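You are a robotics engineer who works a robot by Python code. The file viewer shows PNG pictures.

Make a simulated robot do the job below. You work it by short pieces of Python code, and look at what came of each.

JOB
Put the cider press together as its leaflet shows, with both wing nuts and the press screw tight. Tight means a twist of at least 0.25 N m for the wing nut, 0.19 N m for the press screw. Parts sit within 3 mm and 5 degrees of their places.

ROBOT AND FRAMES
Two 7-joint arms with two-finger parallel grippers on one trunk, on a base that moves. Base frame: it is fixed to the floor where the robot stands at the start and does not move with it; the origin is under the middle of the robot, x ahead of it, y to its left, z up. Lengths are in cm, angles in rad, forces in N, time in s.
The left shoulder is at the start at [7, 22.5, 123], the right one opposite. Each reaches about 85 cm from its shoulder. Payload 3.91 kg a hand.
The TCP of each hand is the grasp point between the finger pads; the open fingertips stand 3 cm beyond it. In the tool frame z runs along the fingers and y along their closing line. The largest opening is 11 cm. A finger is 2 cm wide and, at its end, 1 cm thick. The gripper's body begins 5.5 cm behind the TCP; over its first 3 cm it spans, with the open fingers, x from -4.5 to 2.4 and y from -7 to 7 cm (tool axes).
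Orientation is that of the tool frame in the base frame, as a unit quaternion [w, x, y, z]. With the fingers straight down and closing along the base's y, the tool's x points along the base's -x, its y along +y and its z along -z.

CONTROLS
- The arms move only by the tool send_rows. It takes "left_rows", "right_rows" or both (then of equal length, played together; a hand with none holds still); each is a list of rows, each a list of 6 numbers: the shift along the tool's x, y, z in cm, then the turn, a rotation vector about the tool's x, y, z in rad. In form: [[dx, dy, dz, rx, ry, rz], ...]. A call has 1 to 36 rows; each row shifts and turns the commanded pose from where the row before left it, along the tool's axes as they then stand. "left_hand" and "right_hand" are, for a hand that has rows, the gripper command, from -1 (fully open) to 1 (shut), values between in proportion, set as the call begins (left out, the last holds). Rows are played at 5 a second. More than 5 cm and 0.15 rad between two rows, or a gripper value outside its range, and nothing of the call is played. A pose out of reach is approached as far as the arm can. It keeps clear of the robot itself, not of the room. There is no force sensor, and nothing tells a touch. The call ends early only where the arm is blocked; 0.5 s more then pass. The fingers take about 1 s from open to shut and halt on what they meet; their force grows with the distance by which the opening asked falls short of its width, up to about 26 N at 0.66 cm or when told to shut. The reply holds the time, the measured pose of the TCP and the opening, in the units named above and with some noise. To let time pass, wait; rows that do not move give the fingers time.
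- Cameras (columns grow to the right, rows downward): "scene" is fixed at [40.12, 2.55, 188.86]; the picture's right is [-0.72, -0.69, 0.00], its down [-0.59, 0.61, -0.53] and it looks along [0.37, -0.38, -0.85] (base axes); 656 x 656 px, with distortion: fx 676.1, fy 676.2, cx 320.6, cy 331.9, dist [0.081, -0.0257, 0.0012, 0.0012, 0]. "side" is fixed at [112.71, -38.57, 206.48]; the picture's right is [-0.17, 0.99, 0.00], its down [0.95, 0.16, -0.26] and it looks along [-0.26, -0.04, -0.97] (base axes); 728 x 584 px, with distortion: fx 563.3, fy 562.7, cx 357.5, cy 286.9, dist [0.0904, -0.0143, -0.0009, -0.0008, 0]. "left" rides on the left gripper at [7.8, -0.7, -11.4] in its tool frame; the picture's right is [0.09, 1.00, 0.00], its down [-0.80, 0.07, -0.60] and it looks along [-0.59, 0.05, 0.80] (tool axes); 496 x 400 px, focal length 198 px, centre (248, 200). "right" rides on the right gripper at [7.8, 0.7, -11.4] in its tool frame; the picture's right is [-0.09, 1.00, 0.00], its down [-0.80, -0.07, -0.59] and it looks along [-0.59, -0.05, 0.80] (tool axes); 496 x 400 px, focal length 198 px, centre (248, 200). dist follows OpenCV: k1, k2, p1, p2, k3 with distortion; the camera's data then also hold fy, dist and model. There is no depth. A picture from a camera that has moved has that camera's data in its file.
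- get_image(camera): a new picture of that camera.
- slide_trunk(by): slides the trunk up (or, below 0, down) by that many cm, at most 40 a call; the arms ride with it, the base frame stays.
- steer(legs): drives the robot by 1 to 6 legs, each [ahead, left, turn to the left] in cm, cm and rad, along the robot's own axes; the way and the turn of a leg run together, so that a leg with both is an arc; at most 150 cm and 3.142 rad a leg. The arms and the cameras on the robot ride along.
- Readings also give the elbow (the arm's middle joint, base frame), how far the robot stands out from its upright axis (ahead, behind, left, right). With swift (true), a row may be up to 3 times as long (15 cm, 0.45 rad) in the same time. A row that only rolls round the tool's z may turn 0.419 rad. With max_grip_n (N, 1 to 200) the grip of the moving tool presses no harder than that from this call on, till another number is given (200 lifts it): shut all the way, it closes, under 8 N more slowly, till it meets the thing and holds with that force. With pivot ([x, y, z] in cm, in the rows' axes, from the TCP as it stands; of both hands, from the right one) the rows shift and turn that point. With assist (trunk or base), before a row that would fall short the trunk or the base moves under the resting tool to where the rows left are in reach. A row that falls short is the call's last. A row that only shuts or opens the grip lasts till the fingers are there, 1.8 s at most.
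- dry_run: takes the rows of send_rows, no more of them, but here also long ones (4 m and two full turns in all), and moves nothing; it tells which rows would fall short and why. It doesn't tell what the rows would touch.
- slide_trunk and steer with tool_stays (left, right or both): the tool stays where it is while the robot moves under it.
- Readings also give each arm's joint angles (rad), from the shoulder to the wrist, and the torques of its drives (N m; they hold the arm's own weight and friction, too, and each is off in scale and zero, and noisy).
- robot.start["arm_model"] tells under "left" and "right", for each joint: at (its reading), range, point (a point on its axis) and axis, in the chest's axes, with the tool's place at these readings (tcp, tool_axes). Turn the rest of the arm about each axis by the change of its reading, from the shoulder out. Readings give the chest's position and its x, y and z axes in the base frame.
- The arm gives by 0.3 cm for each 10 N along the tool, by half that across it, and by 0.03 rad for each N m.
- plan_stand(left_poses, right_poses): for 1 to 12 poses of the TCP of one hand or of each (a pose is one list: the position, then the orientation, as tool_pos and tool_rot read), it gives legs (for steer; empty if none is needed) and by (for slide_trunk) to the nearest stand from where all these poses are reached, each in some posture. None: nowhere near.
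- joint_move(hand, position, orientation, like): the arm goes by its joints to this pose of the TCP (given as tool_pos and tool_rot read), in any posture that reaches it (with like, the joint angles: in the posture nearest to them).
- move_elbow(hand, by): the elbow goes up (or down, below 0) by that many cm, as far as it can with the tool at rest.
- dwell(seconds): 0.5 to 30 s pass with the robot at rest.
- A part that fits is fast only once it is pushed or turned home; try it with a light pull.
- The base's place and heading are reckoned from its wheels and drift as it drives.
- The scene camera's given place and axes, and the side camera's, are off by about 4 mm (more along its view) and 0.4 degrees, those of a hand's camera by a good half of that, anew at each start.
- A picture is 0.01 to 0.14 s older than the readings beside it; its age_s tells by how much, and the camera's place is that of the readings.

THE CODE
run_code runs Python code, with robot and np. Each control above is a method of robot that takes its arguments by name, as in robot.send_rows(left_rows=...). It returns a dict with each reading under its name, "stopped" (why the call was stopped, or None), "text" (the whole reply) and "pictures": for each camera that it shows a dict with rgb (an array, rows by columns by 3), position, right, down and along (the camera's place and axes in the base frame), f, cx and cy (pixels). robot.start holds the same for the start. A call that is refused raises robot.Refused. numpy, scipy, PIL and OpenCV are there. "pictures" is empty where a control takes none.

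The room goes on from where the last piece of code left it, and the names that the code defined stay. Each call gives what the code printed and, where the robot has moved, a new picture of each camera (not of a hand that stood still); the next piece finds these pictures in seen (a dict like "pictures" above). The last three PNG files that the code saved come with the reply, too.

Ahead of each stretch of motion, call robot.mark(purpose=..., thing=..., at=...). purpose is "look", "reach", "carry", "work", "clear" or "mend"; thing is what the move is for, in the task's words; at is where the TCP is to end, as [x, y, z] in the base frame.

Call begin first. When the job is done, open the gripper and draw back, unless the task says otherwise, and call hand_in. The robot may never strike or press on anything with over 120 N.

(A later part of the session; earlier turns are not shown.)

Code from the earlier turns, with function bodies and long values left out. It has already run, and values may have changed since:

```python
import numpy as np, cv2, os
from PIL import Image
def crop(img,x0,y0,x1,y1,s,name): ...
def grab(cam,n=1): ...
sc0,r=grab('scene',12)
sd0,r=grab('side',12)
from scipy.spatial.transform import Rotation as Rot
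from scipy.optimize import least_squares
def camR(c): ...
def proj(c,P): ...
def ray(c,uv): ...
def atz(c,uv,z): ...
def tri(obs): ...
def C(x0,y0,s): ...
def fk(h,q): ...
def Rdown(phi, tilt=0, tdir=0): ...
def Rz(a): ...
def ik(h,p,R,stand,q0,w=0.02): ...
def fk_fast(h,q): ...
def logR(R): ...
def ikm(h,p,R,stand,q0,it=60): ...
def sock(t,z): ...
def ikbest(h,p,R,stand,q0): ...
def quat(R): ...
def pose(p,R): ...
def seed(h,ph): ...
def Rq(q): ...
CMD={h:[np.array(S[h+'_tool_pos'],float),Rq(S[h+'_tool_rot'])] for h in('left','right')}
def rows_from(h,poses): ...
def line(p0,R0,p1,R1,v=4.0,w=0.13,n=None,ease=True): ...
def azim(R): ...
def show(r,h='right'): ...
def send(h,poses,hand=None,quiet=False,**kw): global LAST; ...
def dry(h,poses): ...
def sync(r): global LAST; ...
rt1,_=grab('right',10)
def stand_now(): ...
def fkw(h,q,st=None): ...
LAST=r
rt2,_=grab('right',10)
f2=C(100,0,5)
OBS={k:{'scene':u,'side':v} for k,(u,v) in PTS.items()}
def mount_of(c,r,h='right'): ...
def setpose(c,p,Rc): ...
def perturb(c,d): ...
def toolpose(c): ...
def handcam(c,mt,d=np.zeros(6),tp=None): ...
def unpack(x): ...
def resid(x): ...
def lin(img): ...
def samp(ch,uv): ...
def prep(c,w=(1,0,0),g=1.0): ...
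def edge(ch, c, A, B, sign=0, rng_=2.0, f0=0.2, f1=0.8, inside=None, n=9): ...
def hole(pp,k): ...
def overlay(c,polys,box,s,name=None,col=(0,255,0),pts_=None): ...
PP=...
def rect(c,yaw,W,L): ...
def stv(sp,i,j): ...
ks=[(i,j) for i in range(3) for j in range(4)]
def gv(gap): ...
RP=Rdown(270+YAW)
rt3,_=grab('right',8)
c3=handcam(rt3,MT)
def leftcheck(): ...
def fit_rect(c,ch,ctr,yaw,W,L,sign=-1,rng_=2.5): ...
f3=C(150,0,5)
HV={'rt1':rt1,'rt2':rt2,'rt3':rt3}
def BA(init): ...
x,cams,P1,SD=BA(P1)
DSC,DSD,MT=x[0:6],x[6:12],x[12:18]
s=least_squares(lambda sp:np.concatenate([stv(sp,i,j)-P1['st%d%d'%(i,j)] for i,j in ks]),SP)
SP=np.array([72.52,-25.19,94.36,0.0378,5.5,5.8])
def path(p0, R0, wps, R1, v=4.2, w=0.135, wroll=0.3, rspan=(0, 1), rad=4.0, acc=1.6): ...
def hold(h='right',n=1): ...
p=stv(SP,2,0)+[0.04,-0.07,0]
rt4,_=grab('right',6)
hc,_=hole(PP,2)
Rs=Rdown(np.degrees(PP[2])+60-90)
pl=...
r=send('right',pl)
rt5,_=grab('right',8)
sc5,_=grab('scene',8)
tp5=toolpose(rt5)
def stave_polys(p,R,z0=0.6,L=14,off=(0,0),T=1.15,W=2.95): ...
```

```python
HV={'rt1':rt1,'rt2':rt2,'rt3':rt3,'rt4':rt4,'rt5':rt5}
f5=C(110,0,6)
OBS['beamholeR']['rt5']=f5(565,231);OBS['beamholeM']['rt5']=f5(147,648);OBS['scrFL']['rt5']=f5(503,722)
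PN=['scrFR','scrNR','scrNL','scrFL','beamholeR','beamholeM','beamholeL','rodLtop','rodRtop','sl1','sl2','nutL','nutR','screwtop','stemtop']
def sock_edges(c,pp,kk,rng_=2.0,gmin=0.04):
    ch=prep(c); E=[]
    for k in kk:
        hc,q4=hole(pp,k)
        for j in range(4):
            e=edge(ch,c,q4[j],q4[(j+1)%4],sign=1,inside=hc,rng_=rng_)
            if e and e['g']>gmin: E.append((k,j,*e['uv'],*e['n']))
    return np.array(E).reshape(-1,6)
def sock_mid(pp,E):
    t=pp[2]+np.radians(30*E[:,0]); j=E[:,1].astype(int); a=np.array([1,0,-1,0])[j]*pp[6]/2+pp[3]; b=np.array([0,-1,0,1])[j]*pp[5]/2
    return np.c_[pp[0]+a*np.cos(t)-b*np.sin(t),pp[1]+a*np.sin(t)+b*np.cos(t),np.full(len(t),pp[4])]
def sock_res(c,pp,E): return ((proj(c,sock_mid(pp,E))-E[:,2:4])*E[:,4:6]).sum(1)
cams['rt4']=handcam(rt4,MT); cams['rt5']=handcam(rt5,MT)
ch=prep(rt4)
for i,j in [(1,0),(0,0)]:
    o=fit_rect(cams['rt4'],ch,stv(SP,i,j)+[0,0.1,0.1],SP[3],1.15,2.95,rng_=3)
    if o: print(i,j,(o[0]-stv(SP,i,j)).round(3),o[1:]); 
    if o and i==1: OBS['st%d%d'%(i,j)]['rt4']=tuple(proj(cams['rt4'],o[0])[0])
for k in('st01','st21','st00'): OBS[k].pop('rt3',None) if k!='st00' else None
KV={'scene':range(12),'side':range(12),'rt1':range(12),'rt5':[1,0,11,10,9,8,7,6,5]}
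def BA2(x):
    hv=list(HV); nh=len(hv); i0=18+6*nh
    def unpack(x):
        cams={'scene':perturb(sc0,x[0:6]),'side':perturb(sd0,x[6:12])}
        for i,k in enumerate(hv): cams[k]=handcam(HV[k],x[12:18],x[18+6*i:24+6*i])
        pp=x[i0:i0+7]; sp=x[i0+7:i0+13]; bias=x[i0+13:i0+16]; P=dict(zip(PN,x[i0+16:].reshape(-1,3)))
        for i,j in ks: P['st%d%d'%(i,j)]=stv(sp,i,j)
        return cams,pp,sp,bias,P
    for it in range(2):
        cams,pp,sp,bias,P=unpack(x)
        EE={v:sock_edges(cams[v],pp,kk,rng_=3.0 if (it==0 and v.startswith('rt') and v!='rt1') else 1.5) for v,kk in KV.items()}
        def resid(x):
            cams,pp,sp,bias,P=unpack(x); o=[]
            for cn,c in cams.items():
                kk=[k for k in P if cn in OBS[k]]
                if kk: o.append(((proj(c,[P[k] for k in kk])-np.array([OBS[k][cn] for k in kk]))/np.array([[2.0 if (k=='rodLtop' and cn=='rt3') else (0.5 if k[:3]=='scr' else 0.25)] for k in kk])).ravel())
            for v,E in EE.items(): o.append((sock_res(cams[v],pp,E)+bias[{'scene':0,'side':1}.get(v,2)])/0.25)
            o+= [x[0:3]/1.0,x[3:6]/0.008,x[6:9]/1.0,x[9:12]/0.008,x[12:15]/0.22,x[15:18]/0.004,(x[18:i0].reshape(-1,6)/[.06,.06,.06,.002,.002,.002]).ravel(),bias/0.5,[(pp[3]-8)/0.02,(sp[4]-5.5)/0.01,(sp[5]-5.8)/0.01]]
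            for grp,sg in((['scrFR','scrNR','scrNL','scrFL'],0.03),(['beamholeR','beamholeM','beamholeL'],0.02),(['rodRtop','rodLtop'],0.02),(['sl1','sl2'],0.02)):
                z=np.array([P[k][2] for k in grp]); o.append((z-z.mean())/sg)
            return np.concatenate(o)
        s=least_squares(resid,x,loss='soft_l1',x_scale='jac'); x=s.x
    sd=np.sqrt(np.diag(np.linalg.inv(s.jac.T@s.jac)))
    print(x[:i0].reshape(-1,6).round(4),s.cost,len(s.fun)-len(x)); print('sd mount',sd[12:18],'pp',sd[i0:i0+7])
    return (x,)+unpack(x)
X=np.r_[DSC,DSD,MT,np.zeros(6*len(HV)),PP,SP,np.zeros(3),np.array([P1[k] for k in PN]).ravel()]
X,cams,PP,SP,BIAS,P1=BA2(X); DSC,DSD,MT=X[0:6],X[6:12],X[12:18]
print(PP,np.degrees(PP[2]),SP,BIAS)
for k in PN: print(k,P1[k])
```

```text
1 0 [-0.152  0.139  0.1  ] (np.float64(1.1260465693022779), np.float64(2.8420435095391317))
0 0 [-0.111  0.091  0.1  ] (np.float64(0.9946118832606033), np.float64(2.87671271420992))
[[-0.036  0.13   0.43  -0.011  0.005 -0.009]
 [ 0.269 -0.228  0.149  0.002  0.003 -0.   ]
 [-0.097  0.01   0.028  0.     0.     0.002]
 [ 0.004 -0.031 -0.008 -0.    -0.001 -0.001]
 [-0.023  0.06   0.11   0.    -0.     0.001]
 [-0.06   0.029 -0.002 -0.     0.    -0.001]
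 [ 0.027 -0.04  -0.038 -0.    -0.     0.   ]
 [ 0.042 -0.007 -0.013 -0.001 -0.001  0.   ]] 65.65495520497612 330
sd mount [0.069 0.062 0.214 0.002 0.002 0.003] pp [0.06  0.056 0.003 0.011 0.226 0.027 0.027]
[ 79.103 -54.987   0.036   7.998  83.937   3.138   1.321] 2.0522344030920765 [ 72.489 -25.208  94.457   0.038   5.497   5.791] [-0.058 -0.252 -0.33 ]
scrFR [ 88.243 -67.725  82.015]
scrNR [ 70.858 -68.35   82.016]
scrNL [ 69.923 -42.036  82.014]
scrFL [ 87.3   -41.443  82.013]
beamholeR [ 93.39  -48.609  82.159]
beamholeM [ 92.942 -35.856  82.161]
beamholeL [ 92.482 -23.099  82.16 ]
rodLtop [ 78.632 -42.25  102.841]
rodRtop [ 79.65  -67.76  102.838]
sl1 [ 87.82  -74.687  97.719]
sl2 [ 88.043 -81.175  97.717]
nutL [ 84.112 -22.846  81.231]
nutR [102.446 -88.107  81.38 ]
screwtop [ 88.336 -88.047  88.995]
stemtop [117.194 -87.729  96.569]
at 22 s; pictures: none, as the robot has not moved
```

```python
def regcam(c,kk,pp=None):
    pp=PP if pp is None else pp
    d=np.zeros(6)
    for it in range(2):
        E=sock_edges(handcam(c,MT,d),pp,kk,rng_=3.0 if it==0 else 1.3)
        tp=toolpose(c)
        s=least_squares(lambda d:np.r_[(sock_res(handcam(c,MT,d,tp),pp,E)+BIAS[2])/0.3,d/[.07,.07,.07,.002,.002,.002]],d,loss='soft_l1',x_scale=[1,1,1,.03,.03,.03]); d=s.x
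    p,R=toolpose(c)
    return handcam(c,MT,d),(p+d[:3],Rot.from_rotvec(d[3:]).as_matrix()@R),d,len(E),np.median(np.abs(s.fun))
SW,ST_,SL=2.95,1.15,14.0
def foot_in_tool(c,ztop):
    # foot of the held stave in the tool frame, from its near narrow face
    ct=handcam(c,MT,tp=(np.zeros(3),np.eye(3))); ch=prep(c,(0,1,-1)); zb=ztop+SL; x=np.zeros(2)
    for it in range(3):
        q=lambda x,a,b,z:np.array([x[0]+a*SW/2,x[1]+b*ST_/2,z])
        ins=q(x,1,0,zb-2); rg=4 if it==0 else 1.5
        es=[edge(ch,ct,q(x,1,-1,zb-3.5),q(x,1,-1,zb),-1,rg,0.0,0.8,ins),edge(ch,ct,q(x,1,1,zb-3.5),q(x,1,1,zb),-1,rg,0.0,0.8,ins),edge(ch,ct,q(x,1,-1,zb),q(x,1,1,zb),-1,rg,0.3,0.7,ins)]
        if any(e is None for e in es): return None
        x0=x.copy()
        s=least_squares(lambda y:[(proj(ct,e['P']+[y[0]-x0[0],y[1]-x0[1]+sg*y[2]/2,0])[0]-e['uv'])@e['n'] for e,sg in zip(es,(-1,1,0))],[*x,0]); x=s.x[:2]
    return np.array([x[0],x[1],zb]),ST_+s.x[2]
def hover_meas(c,k,kk,ztop,name='a.png'):
    cc,(p,R),d,n,md=regcam(c,kk); o=foot_in_tool(c,ztop); hc,_=hole(PP,k)
    ft=o[0] if o else np.array([0,0,ztop+SL]); F=p+R@ft; t=PP[2]+np.radians(30*k); er=np.array([np.cos(t),np.sin(t),0]); et=np.array([-np.sin(t),np.cos(t),0])
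    print('reg',d.round(3),n,round(md,2),'foot in tool',o,'\n foot-socket radial %.3f tang %.3f height %.2f'%((F-hc)@er,(F-hc)@et,F[2]-hc[2]),'tool-cmd',(p-CMD['right'][0]).round(3),'tilt',Rot.from_matrix(R@CMD['right'][1].T).as_rotvec().round(4))
    uv=proj(cc,F)[0]
    if name: overlay(cc,[hole(PP,j)[1] for j in kk]+[hole(PP,k)[1]]+stave_polys(p,R,ztop,SL,ft[:2])[1:],(uv[0]-40,uv[1]-70,uv[0]+60,uv[1]+40),8,name)
    return F-hc,(p,R),o is not None
ZT=95.03-SP[2]
dv,tp,ok=hover_meas(rt5,2,[1,0,11,10,9,8,7,6,5],ZT)
```

```text
reg [ 0.042 -0.009 -0.012 -0.    -0.     0.   ] 34 0.21 foot in tool (array([ 0.094,  0.021, 14.573]), np.float64(1.1036447437053265)) 
 foot-socket radial 0.045 tang -0.219 height 1.48 tool-cmd [ 0.085 -0.019  0.293] tilt [0.001 0.002 0.001]
at 22 s; pictures: a.png
```

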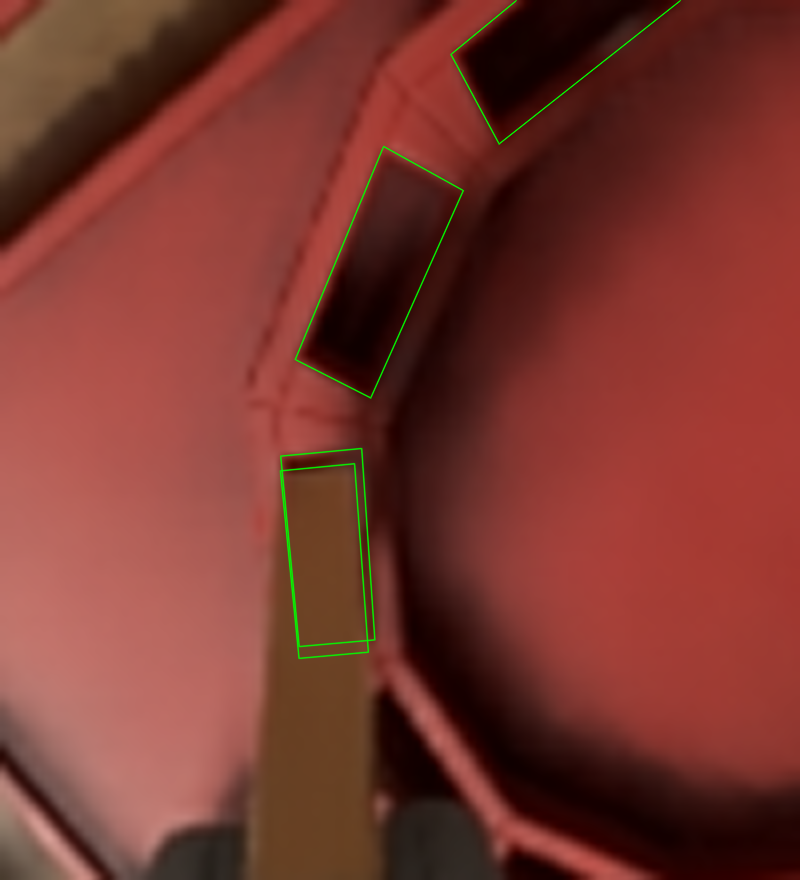

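```python
def foot_in_tool(c,ztop):
    ct=handcam(c,MT,tp=(np.zeros(3),np.eye(3))); ch=prep(c,(0,1,-1)); chl=prep(c,(0.3,0.6,0.1)); zb=ztop+SL; x=np.zeros(2)
    for it in range(3):
        q=lambda x,a,b,z:np.array([x[0]+a*SW/2,x[1]+b*ST_/2,z])
        ins=q(x,1,0,zb-2); rg=4 if it==0 else 1.5
        es=[edge(ch,ct,q(x,1,-1,zb-3.5),q(x,1,-1,zb),-1,rg,0.0,0.8,ins),edge(ch,ct,q(x,1,1,zb-3.5),q(x,1,1,zb),-1,rg,0.0,0.8,ins),edge(ch if it<1 else chl,ct,q(x,1,-1,zb),q(x,1,1,zb),-1,rg,0.3,0.7,ins)]
        if any(e is None for e in es): return None
        x0=x.copy()
        s=least_squares(lambda y:[(proj(ct,e['P']+[y[0]-x0[0],y[1]-x0[1]+sg*y[2]/2,0])[0]-e['uv'])@e['n'] for e,sg in zip(es,(-1,1,0))],[*x,0]); x=s.x[:2]
    return np.array([x[0],x[1],zb]),round(ST_+s.x[2],2),round(es[2]['g'],3)
dv,tp,ok=hover_meas(rt5,2,[1,0,11,10,9,8,7,6,5],ZT,None)
FT=foot_in_tool(rt5,ZT)[0]
p=CMD['right'][0]-[dv[0],dv[1],dv[2]-0.3]
r=send('right',line(*CMD['right'],p,CMD['right'][1],n=2))
rt6,_=grab('right',8)
cc,(p,R),d,n,md=regcam(rt6,[1,0,11,10,9,8,7,6,5]); print(d,p-CMD['right'][0],p+R@FT-hole(PP,2)[0])
uv=proj(cc,hole(PP,2)[0])[0]
im=overlay(cc,[hole(PP,2)[1]]+stave_polys(p,R,ZT,SL,FT[:2])[1:],(uv[0]-20,uv[1]-25,uv[0]+20,uv[1]+20),16)
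im2=overlay(cc,[],(uv[0]-20,uv[1]-25,uv[0]+20,uv[1]+20),16); Image.fromarray(np.hstack([im,im2])).save('a.png')
```

```text
reg [ 0.042 -0.009 -0.012 -0.    -0.     0.   ] 34 0.21 foot in tool (array([ 0.053,  0.02 , 14.573]), np.float64(1.11), np.float64(0.116)) 
 foot-socket radial 0.046 tang -0.178 height 1.48 tool-cmd [ 0.085 -0.019  0.293] tilt [0.001 0.002 0.001]
t 22.9 pos [ 82.84 -47.73  98.44] az 332.09 err [ 0.09  0.15 -0.08] rot err [ 0.  0. -0.] gap 1.08 stop None
   q [1.808, 0.642, -2.196, 1.573, -1.087, 0.185, -0.176] tq [19.01, -0.97, 6.95, -1.95, -0.02, 0.23, -0.01] el [62.09, -64.16, 137.84] chest [31.62, -24.65, 132.93]
[-0.089  0.157  0.151  0.     0.002  0.   ] [0.03  0.043 0.067] [-0.08   0.038  0.074]
at 23 s; pictures: scene, right, side, a.png
```

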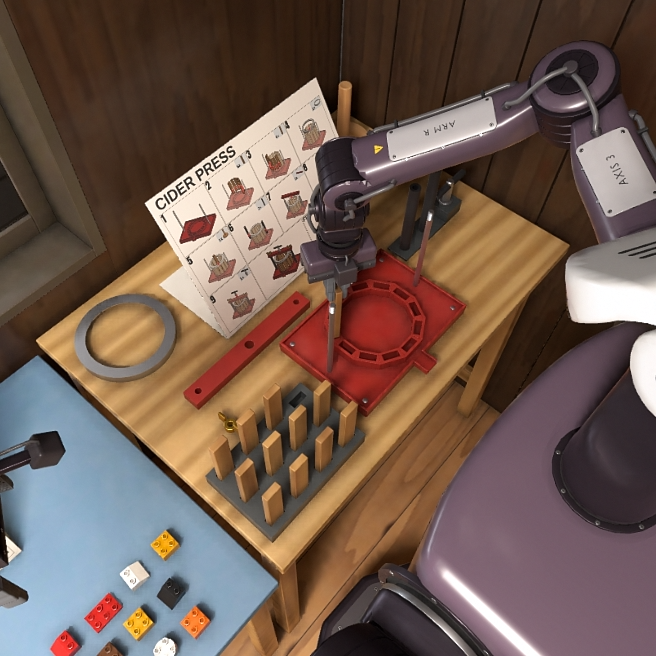

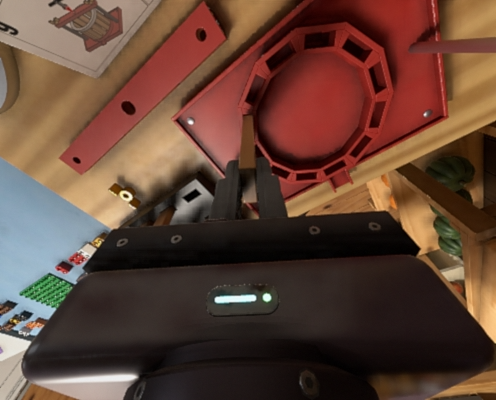

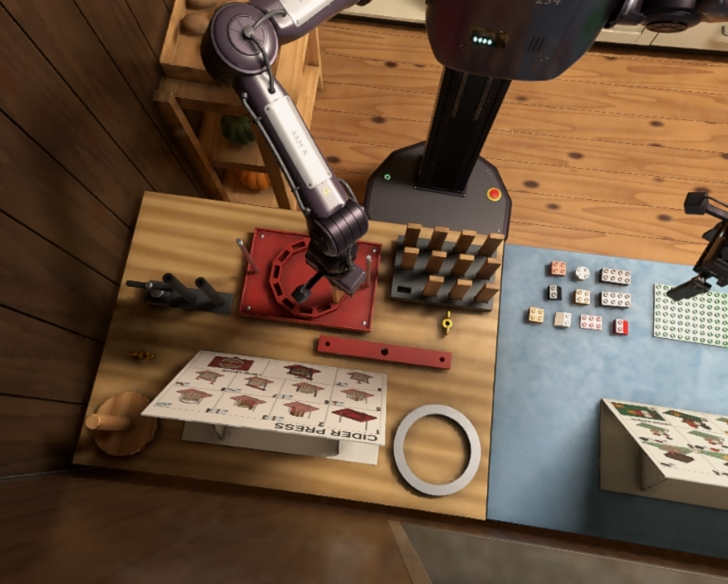

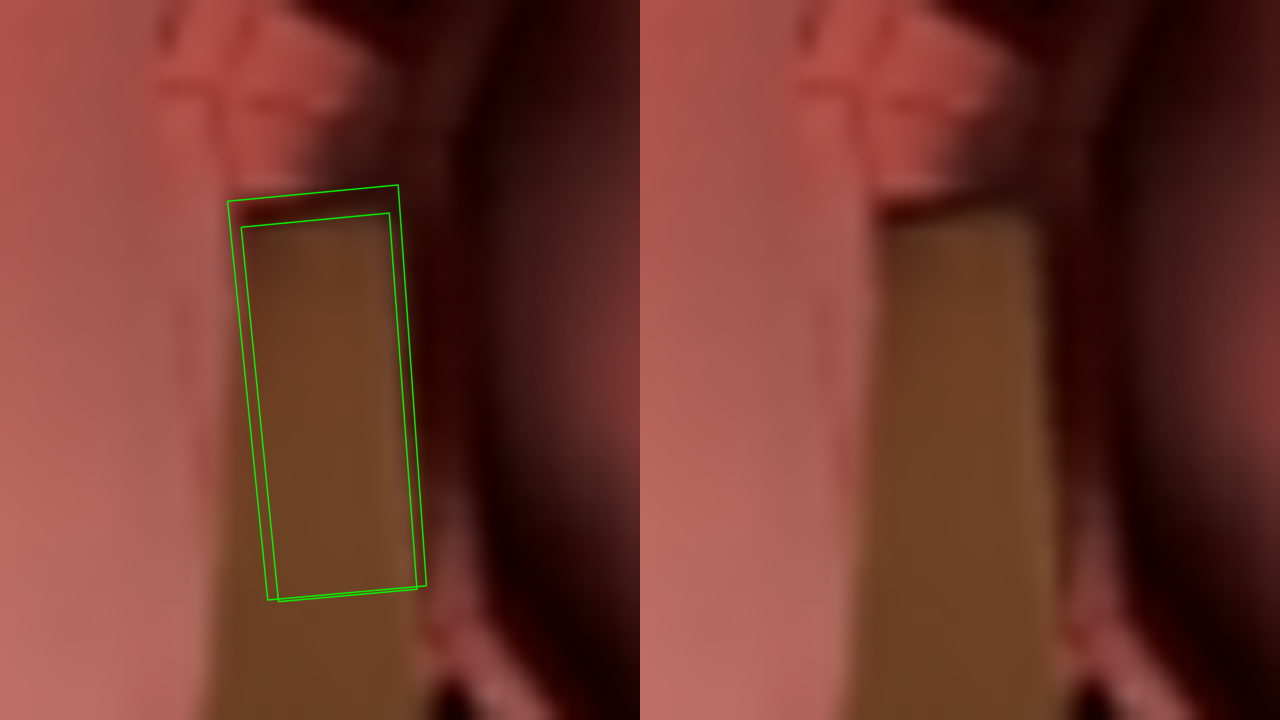

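```python
p=CMD['right'][0]+[0.055,-0.03,-1.0]
r=send('right',line(*CMD['right'],p,CMD['right'][1],n=3,ease=False))
def check(k,kk,name='a.png',ft=None):
    c,_=grab('right',6)
    cc,(p,R),d,n,md=regcam(c,kk); ft=FT if ft is None else ft
    print('reg',d.round(3),n,round(md,2),'tool',p,'tool-cmd',p-CMD['right'][0],'foot-socket',p+R@ft-hole(PP,k)[0])
    uv=proj(cc,hole(PP,k)[0])[0]
    im=overlay(cc,[hole(PP,k)[1]]+stave_polys(p,R,ft[2]-SL,SL,ft[:2]),(uv[0]-30,uv[1]-25,uv[0]+30,uv[1]+85),8)
    im2=overlay(cc,[],(uv[0]-30,uv[1]-25,uv[0]+30,uv[1]+85),8)
    if name: Image.fromarray(np.hstack([im,im2])).save(name)
    return c,p,R
KK=[1,0,11,10,9,8,7,6,5]
check(2,KK);
```

```text
t 23.8 pos [ 82.85 -47.83  97.55] az 332.09 err [0.04 0.08 0.03] rot err [-0.002  0.001 -0.   ] gap 1.08 stop None
   q [1.785, 0.635, -2.199, 1.559, -1.072, 0.175, -0.18] tq [18.9, -1.69, 6.84, -2.18, 0.04, 0.21, -0.05] el [62.54, -64.16, 137.38] chest [31.61, -24.65, 132.93]
reg [-0.059  0.117  0.025  0.     0.001 -0.001] 35 0.27 tool [ 82.747 -47.898  97.608] tool-cmd [-0.062  0.012  0.09 ] foot-socket [-0.124 -0.015 -0.903]
at 24 s; pictures: scene, right, side, a.png
```

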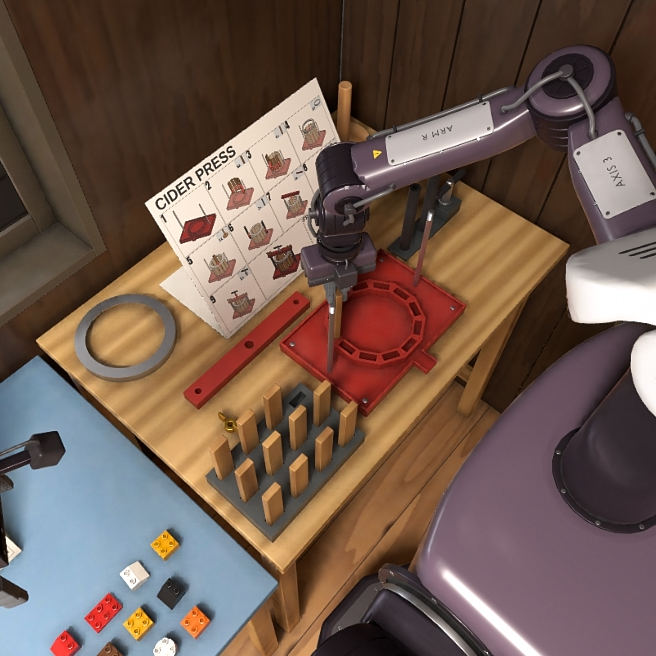

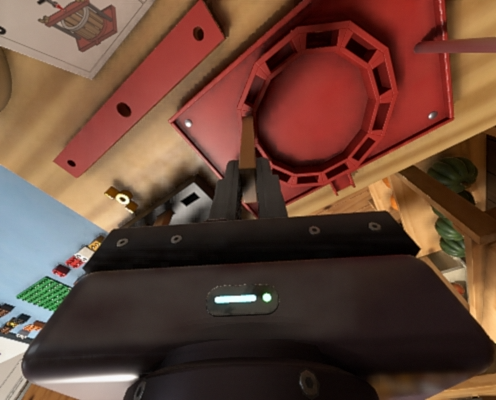

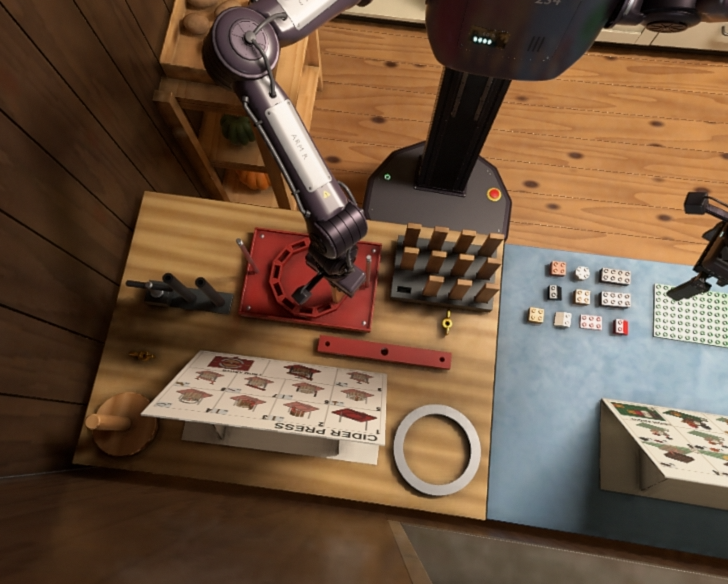

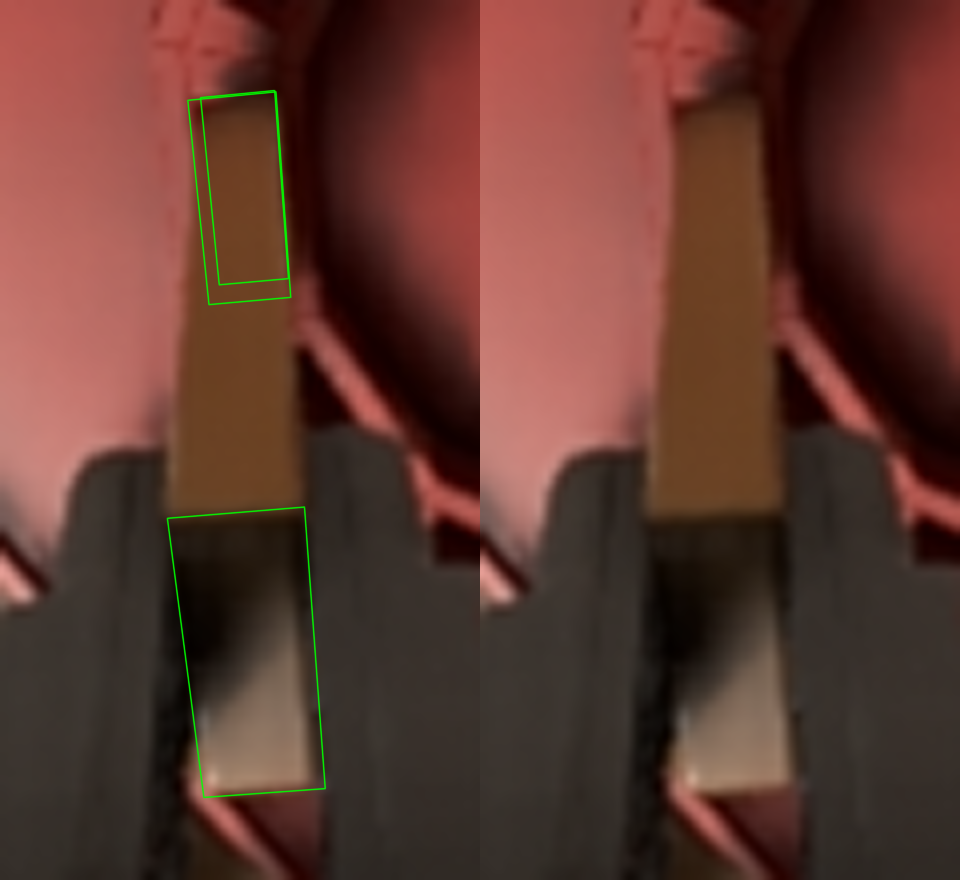

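```python
def Jac(h,r):
    q=np.array(r[h+'_joint angles']); a,b,pts,ax=fk_fast(h,q); Rh=Rz(r['robot x, y, heading'][2])
    return np.r_[Rh@np.cross(ax,a-pts).T/100,Rh@ax.T]
def fz(r,r0,h='right'):
    J=Jac(h,r); dt=np.array(r[h+'_joint torques'])-np.array(r0[h+'_joint torques']); sg=np.array([.4,.4,.35,.3,.1,.1,.05])
    a=J[2]/sg; return round(float(-(a@(dt/sg))/(a@a)),1)   # upward force on the hand
RB=LAST
robot.mark(purpose='work',thing='stave 1',at=[82.8,-47.9,96.0])
for dz in (-0.9,-0.6):
    r=send('right',line(*CMD['right'],CMD['right'][0]+[0,0,dz],CMD['right'][1],n=2,ease=False)); print('Fz',fz(r,RB),'cmd z',CMD['right'][0][2])
    check(2,KK)
```

```text
t 25.1 pos [ 82.74 -47.83  96.72] az 332.09 err [-0.07  0.08  0.1 ] rot err [-0.003 -0.005 -0.   ] gap 1.08 stop None
   q [1.77, 0.637, -2.203, 1.559, -1.056, 0.157, -0.18] tq [19.08, -0.63, 6.7, -1.75, -0.11, 0.44, 0.0] el [62.28, -64.03, 136.94] chest [31.63, -24.65, 132.93]
Fz 0.1 cmd z 96.6174396857281
reg [ 0.021  0.08   0.056 -0.     0.    -0.001] 35 0.19 tool [ 82.641 -47.903  96.811] tool-cmd [-0.168  0.007  0.194] foot-socket [-0.15  -0.046 -1.699]
t 25.8 pos [ 82.8  -47.81  96.39] az 331.98 err [-0.01  0.1   0.37] rot err [-0.002 -0.002 -0.002] gap 1.08 stop None
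   q [1.756, 0.627, -2.203, 1.539, -1.052, 0.161, -0.185] tq [15.95, -1.18, 5.53, -1.92, 0.26, 0.22, -0.1] el [62.64, -63.74, 136.37] chest [31.44, -24.59, 132.92]
Fz 6.0 cmd z 96.0174396857281
reg [-0.205  0.094  0.009  0.     0.001 -0.001] 33 0.15 tool [ 82.701 -47.887  96.408] tool-cmd [-0.108  0.024  0.39 ] foot-socket [-0.141 -0.027 -2.102]
at 26 s; pictures: scene, right, side, a.png
```

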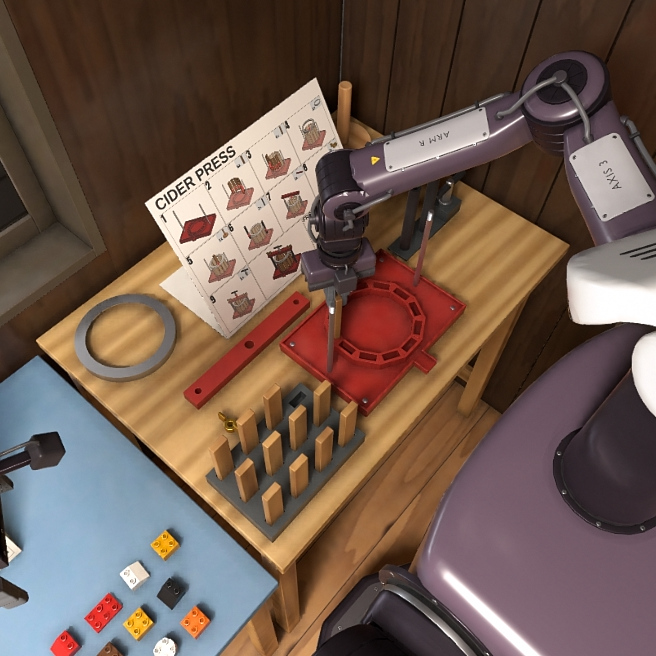

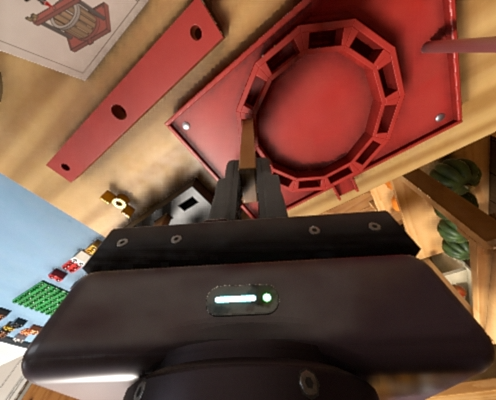

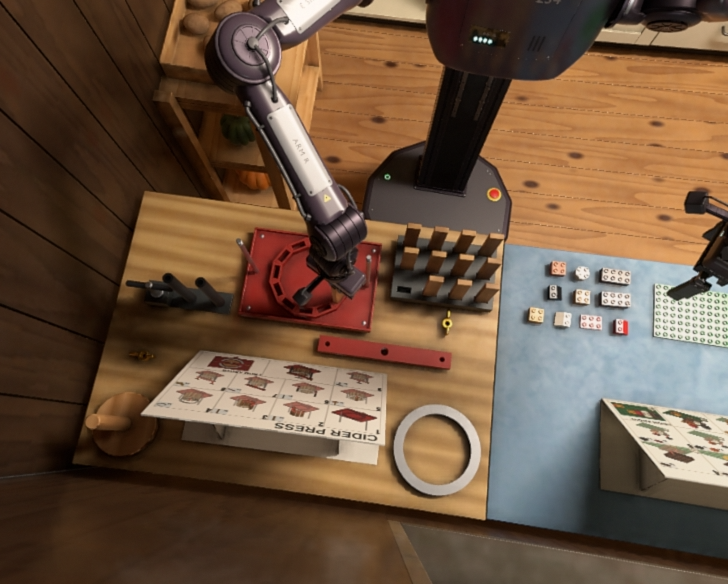

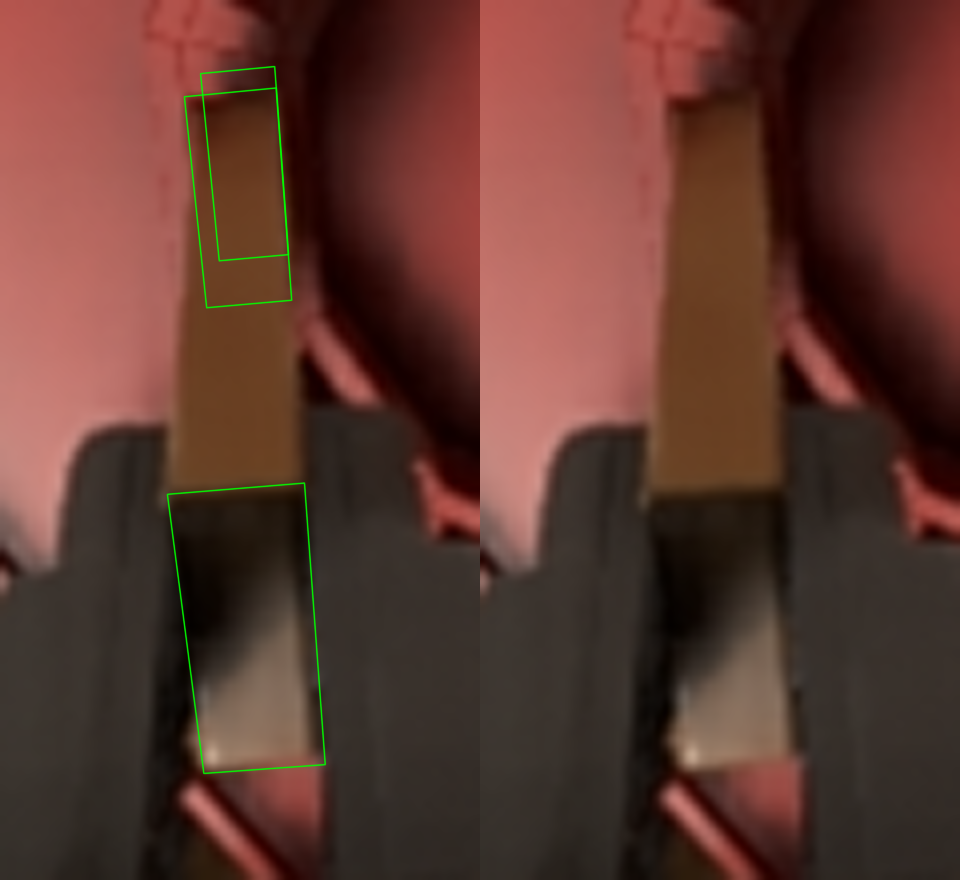

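```python
r=send('right',line(*CMD['right'],CMD['right'][0]+[0,0,-0.5],CMD['right'][1],n=2,ease=False)); print('Fz',fz(r,RB),'cmd z',CMD['right'][0][2])
check(2,KK)
r=send('right',line(*CMD['right'],CMD['right'][0]+[0,0,1.0],CMD['right'][1],n=3,ease=False)); print('Fz',fz(r,RB),'cmd z',CMD['right'][0][2])
check(2,KK,'b.png');
```

```text
t 26.5 pos [ 82.76 -47.83  96.43] az 332.09 err [-0.05  0.08  0.91] rot err [-0.004 -0.001 -0.   ] gap 1.09 stop None
   q [1.752, 0.62, -2.203, 1.527, -1.052, 0.166, -0.188] tq [10.77, -1.77, 2.85, -1.47, 0.55, 0.2, -0.15] el [62.59, -63.7, 136.73] chest [31.28, -24.56, 132.99]
Fz 17.1 cmd z 95.5174396857281
reg [-0.175  0.084  0.02  -0.     0.001 -0.   ] 34 0.21 tool [ 82.755 -47.823  96.397] tool-cmd [-0.054  0.088  0.88 ] foot-socket [-0.109  0.013 -2.113]
t 27.6 pos [ 82.79 -47.88  96.55] az 332.12 err [-0.02  0.03  0.03] rot err [ 0.004 -0.001  0.   ] gap 1.08 stop None
   q [1.761, 0.635, -2.197, 1.548, -1.056, 0.161, -0.188] tq [19.4, -0.87, 6.6, -1.95, -0.29, 0.15, 0.0] el [62.75, -63.89, 136.55] chest [31.59, -24.53, 132.85]
Fz -0.4 cmd z 96.5174396857281
reg [-0.129  0.034  0.214 -0.001  0.002  0.001] 33 0.2 tool [ 82.756 -47.969  96.619] tool-cmd [-0.053 -0.059  0.102] foot-socket [-0.089 -0.058 -1.891]
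at 28 s; pictures: scene, side, a.png, b.png
```

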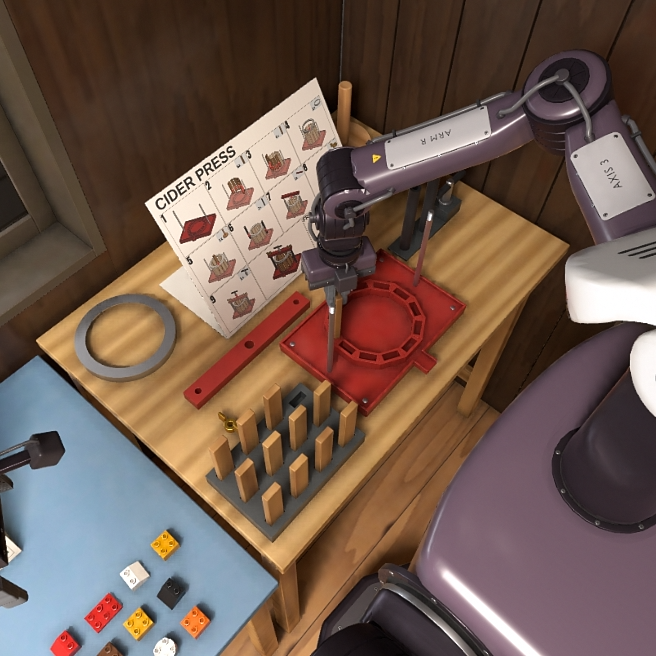

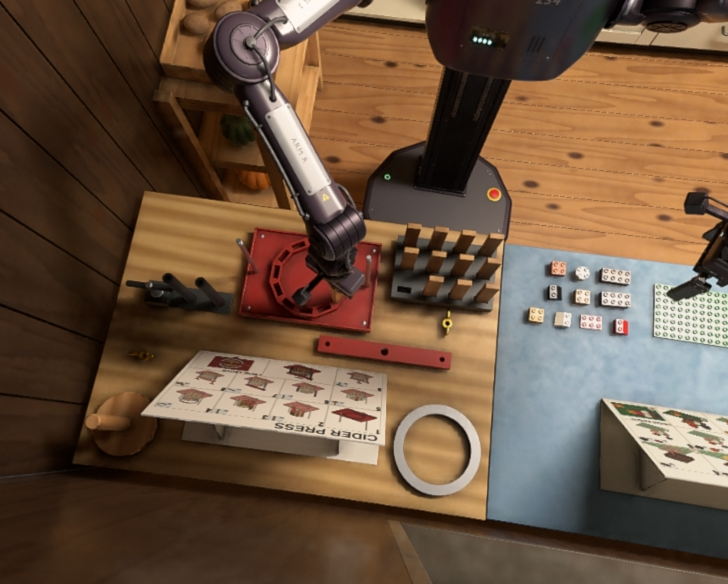

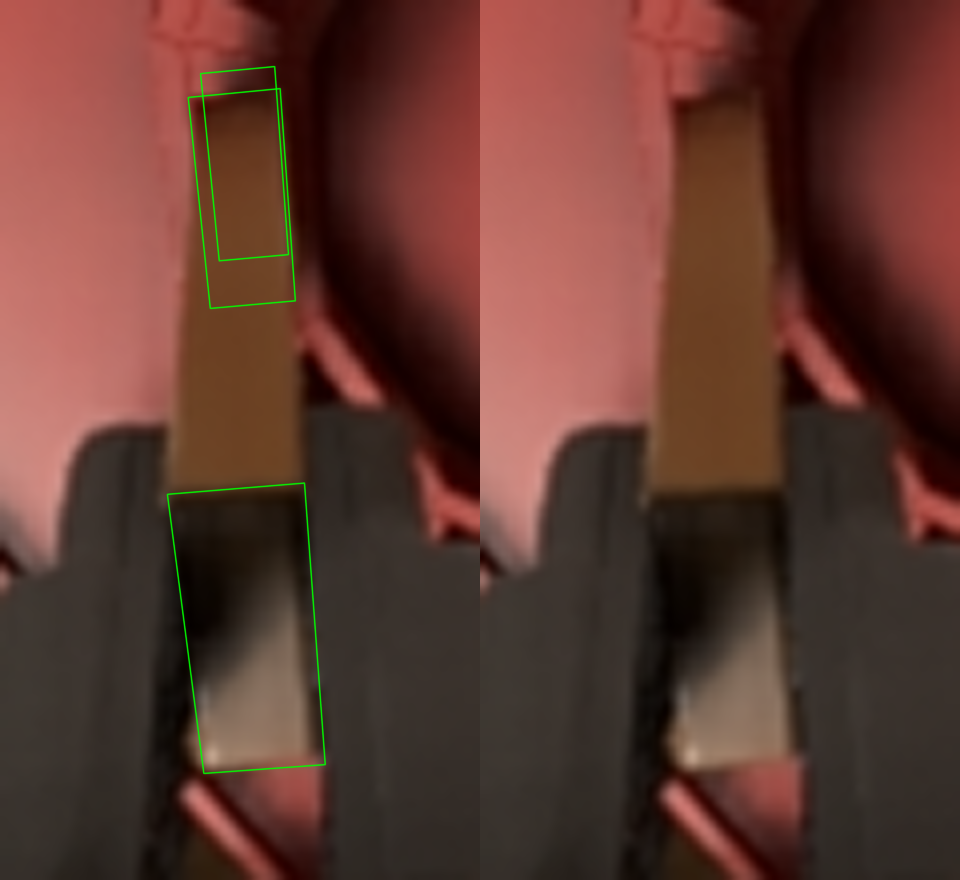

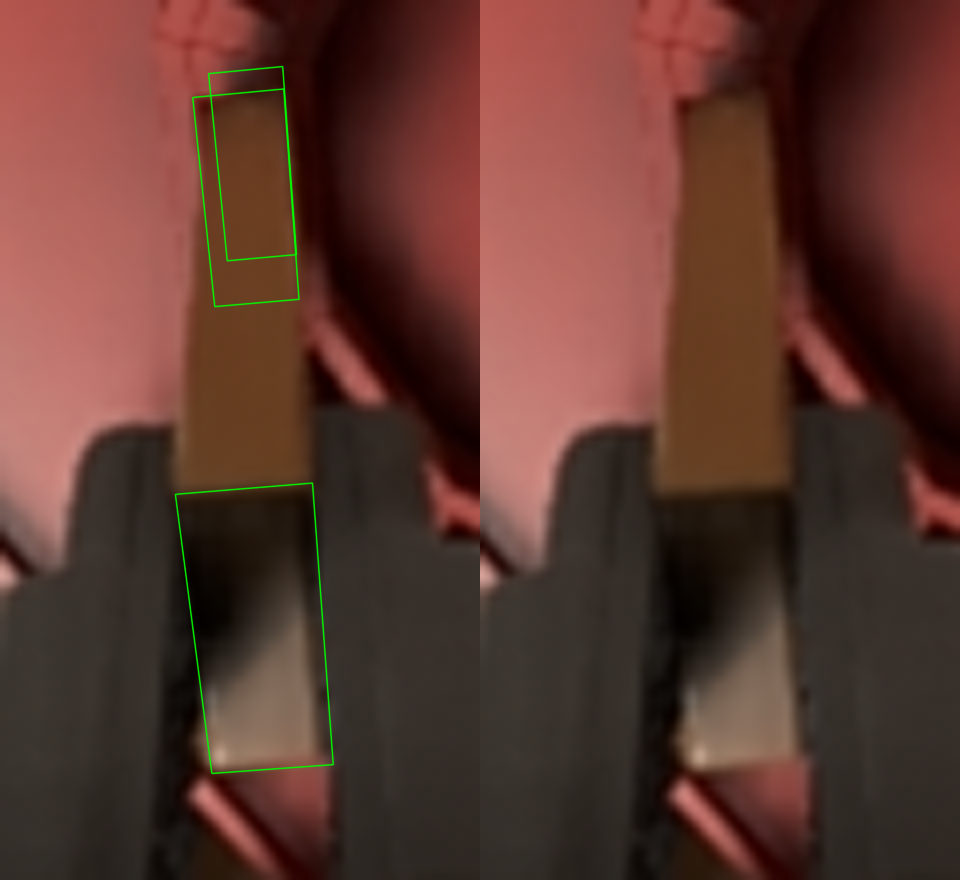

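```python
r=send('right',line(*CMD['right'],CMD['right'][0]+[0,0,0.4],CMD['right'][1],n=2,ease=False)); print('Fz',fz(r,RB),'cmd z',CMD['right'][0][2])
check(2,KK,'b.png');
```

```text
t 28.4 pos [ 82.89 -47.83  97.05] az 332.12 err [0.08 0.08 0.13] rot err [ 0.002 -0.001  0.   ] gap 1.08 stop None
   q [1.77, 0.639, -2.194, 1.553, -1.066, 0.164, -0.185] tq [19.15, -1.58, 6.92, -2.53, -0.18, 0.31, -0.09] el [62.46, -64.1, 136.36] chest [31.6, -24.53, 132.86]
Fz -0.6 cmd z 96.91743968572811
reg [-0.028  0.035 -0.058  0.    -0.     0.   ] 36 0.28 tool [ 82.724 -47.954  97.083] tool-cmd [-0.085 -0.043  0.165] foot-socket [-0.121 -0.025 -1.428]
at 28 s; pictures: scene, right, side, b.png
```

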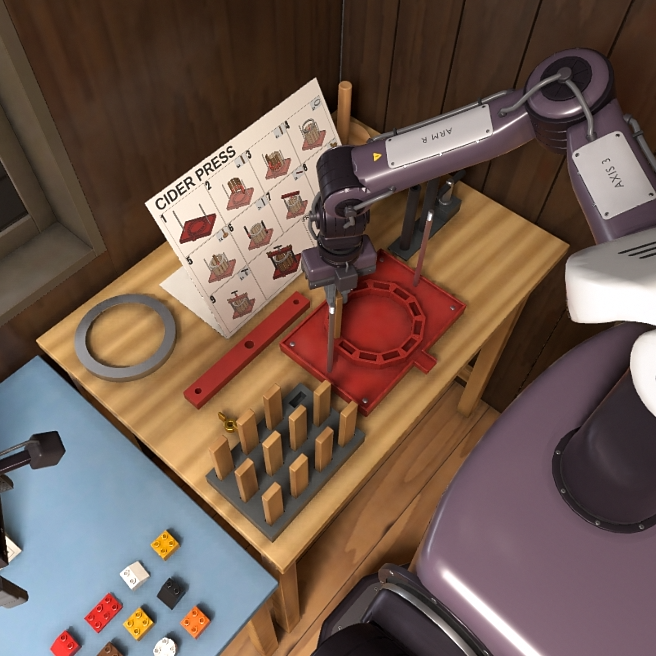

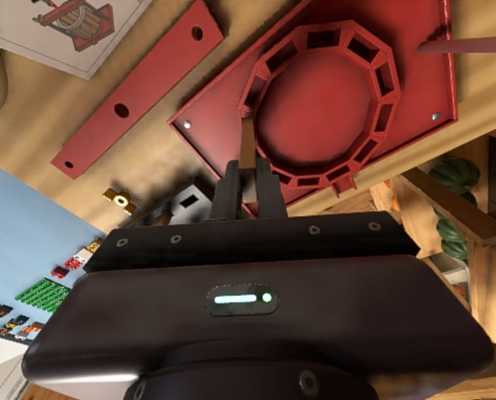

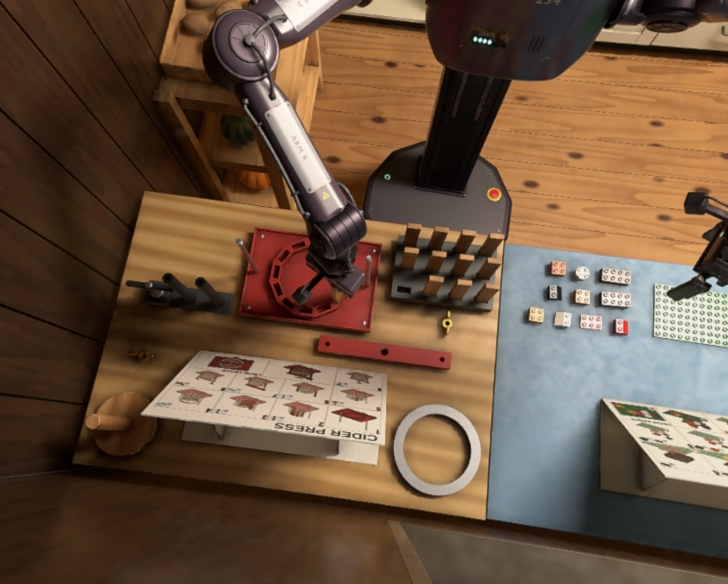

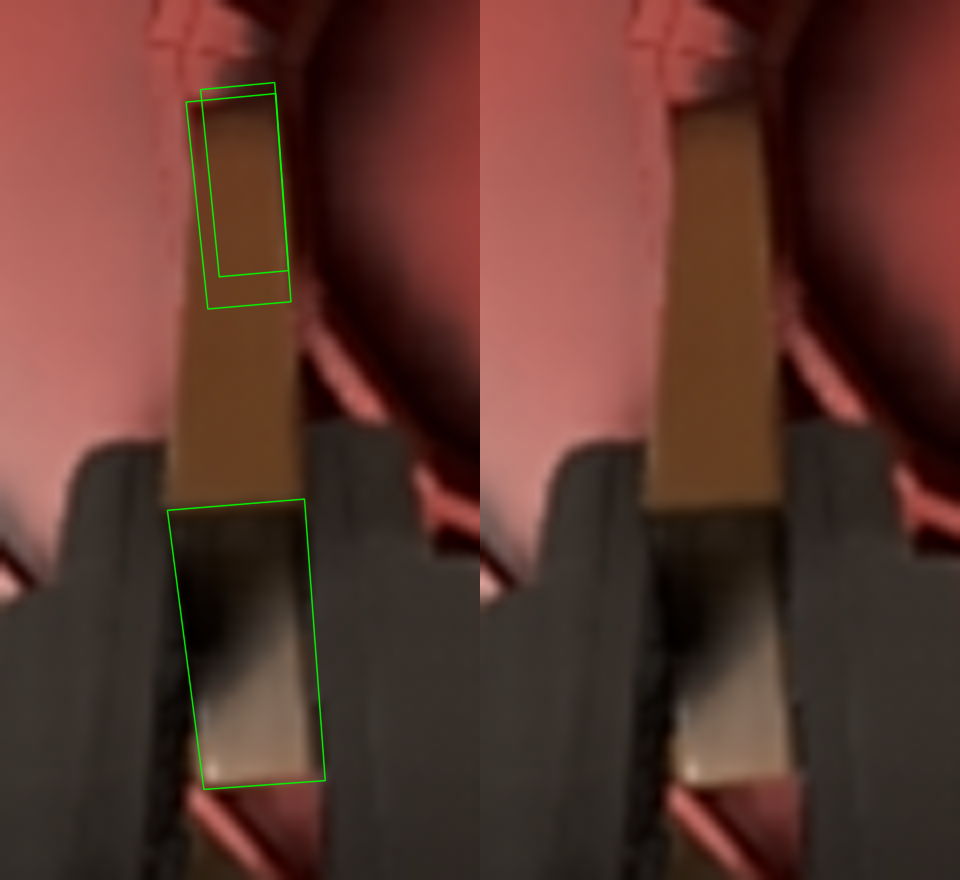

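```python
c,_=grab('right',24); cc,(p,R),d,n,md=regcam(c,KK)
def bright(c,g=0.5): c=dict(c); c['rgb']=(255*(c['rgb']/255.)**g).astype(np.uint8); return c
pl=[hole(PP,k)[1] for k in (1,0,11,10,9)]; pl2=[[q-[0,0,2.11] for q in x] for x in pl]
im=overlay(bright(cc,0.45),pl2,(235,5,405,110),8); im2=overlay(bright(cc,0.45),[],(235,5,405,110),8); Image.fromarray(np.vstack([im,im2])).save('a.png')
```

```text
at 28 s; pictures: a.png
```

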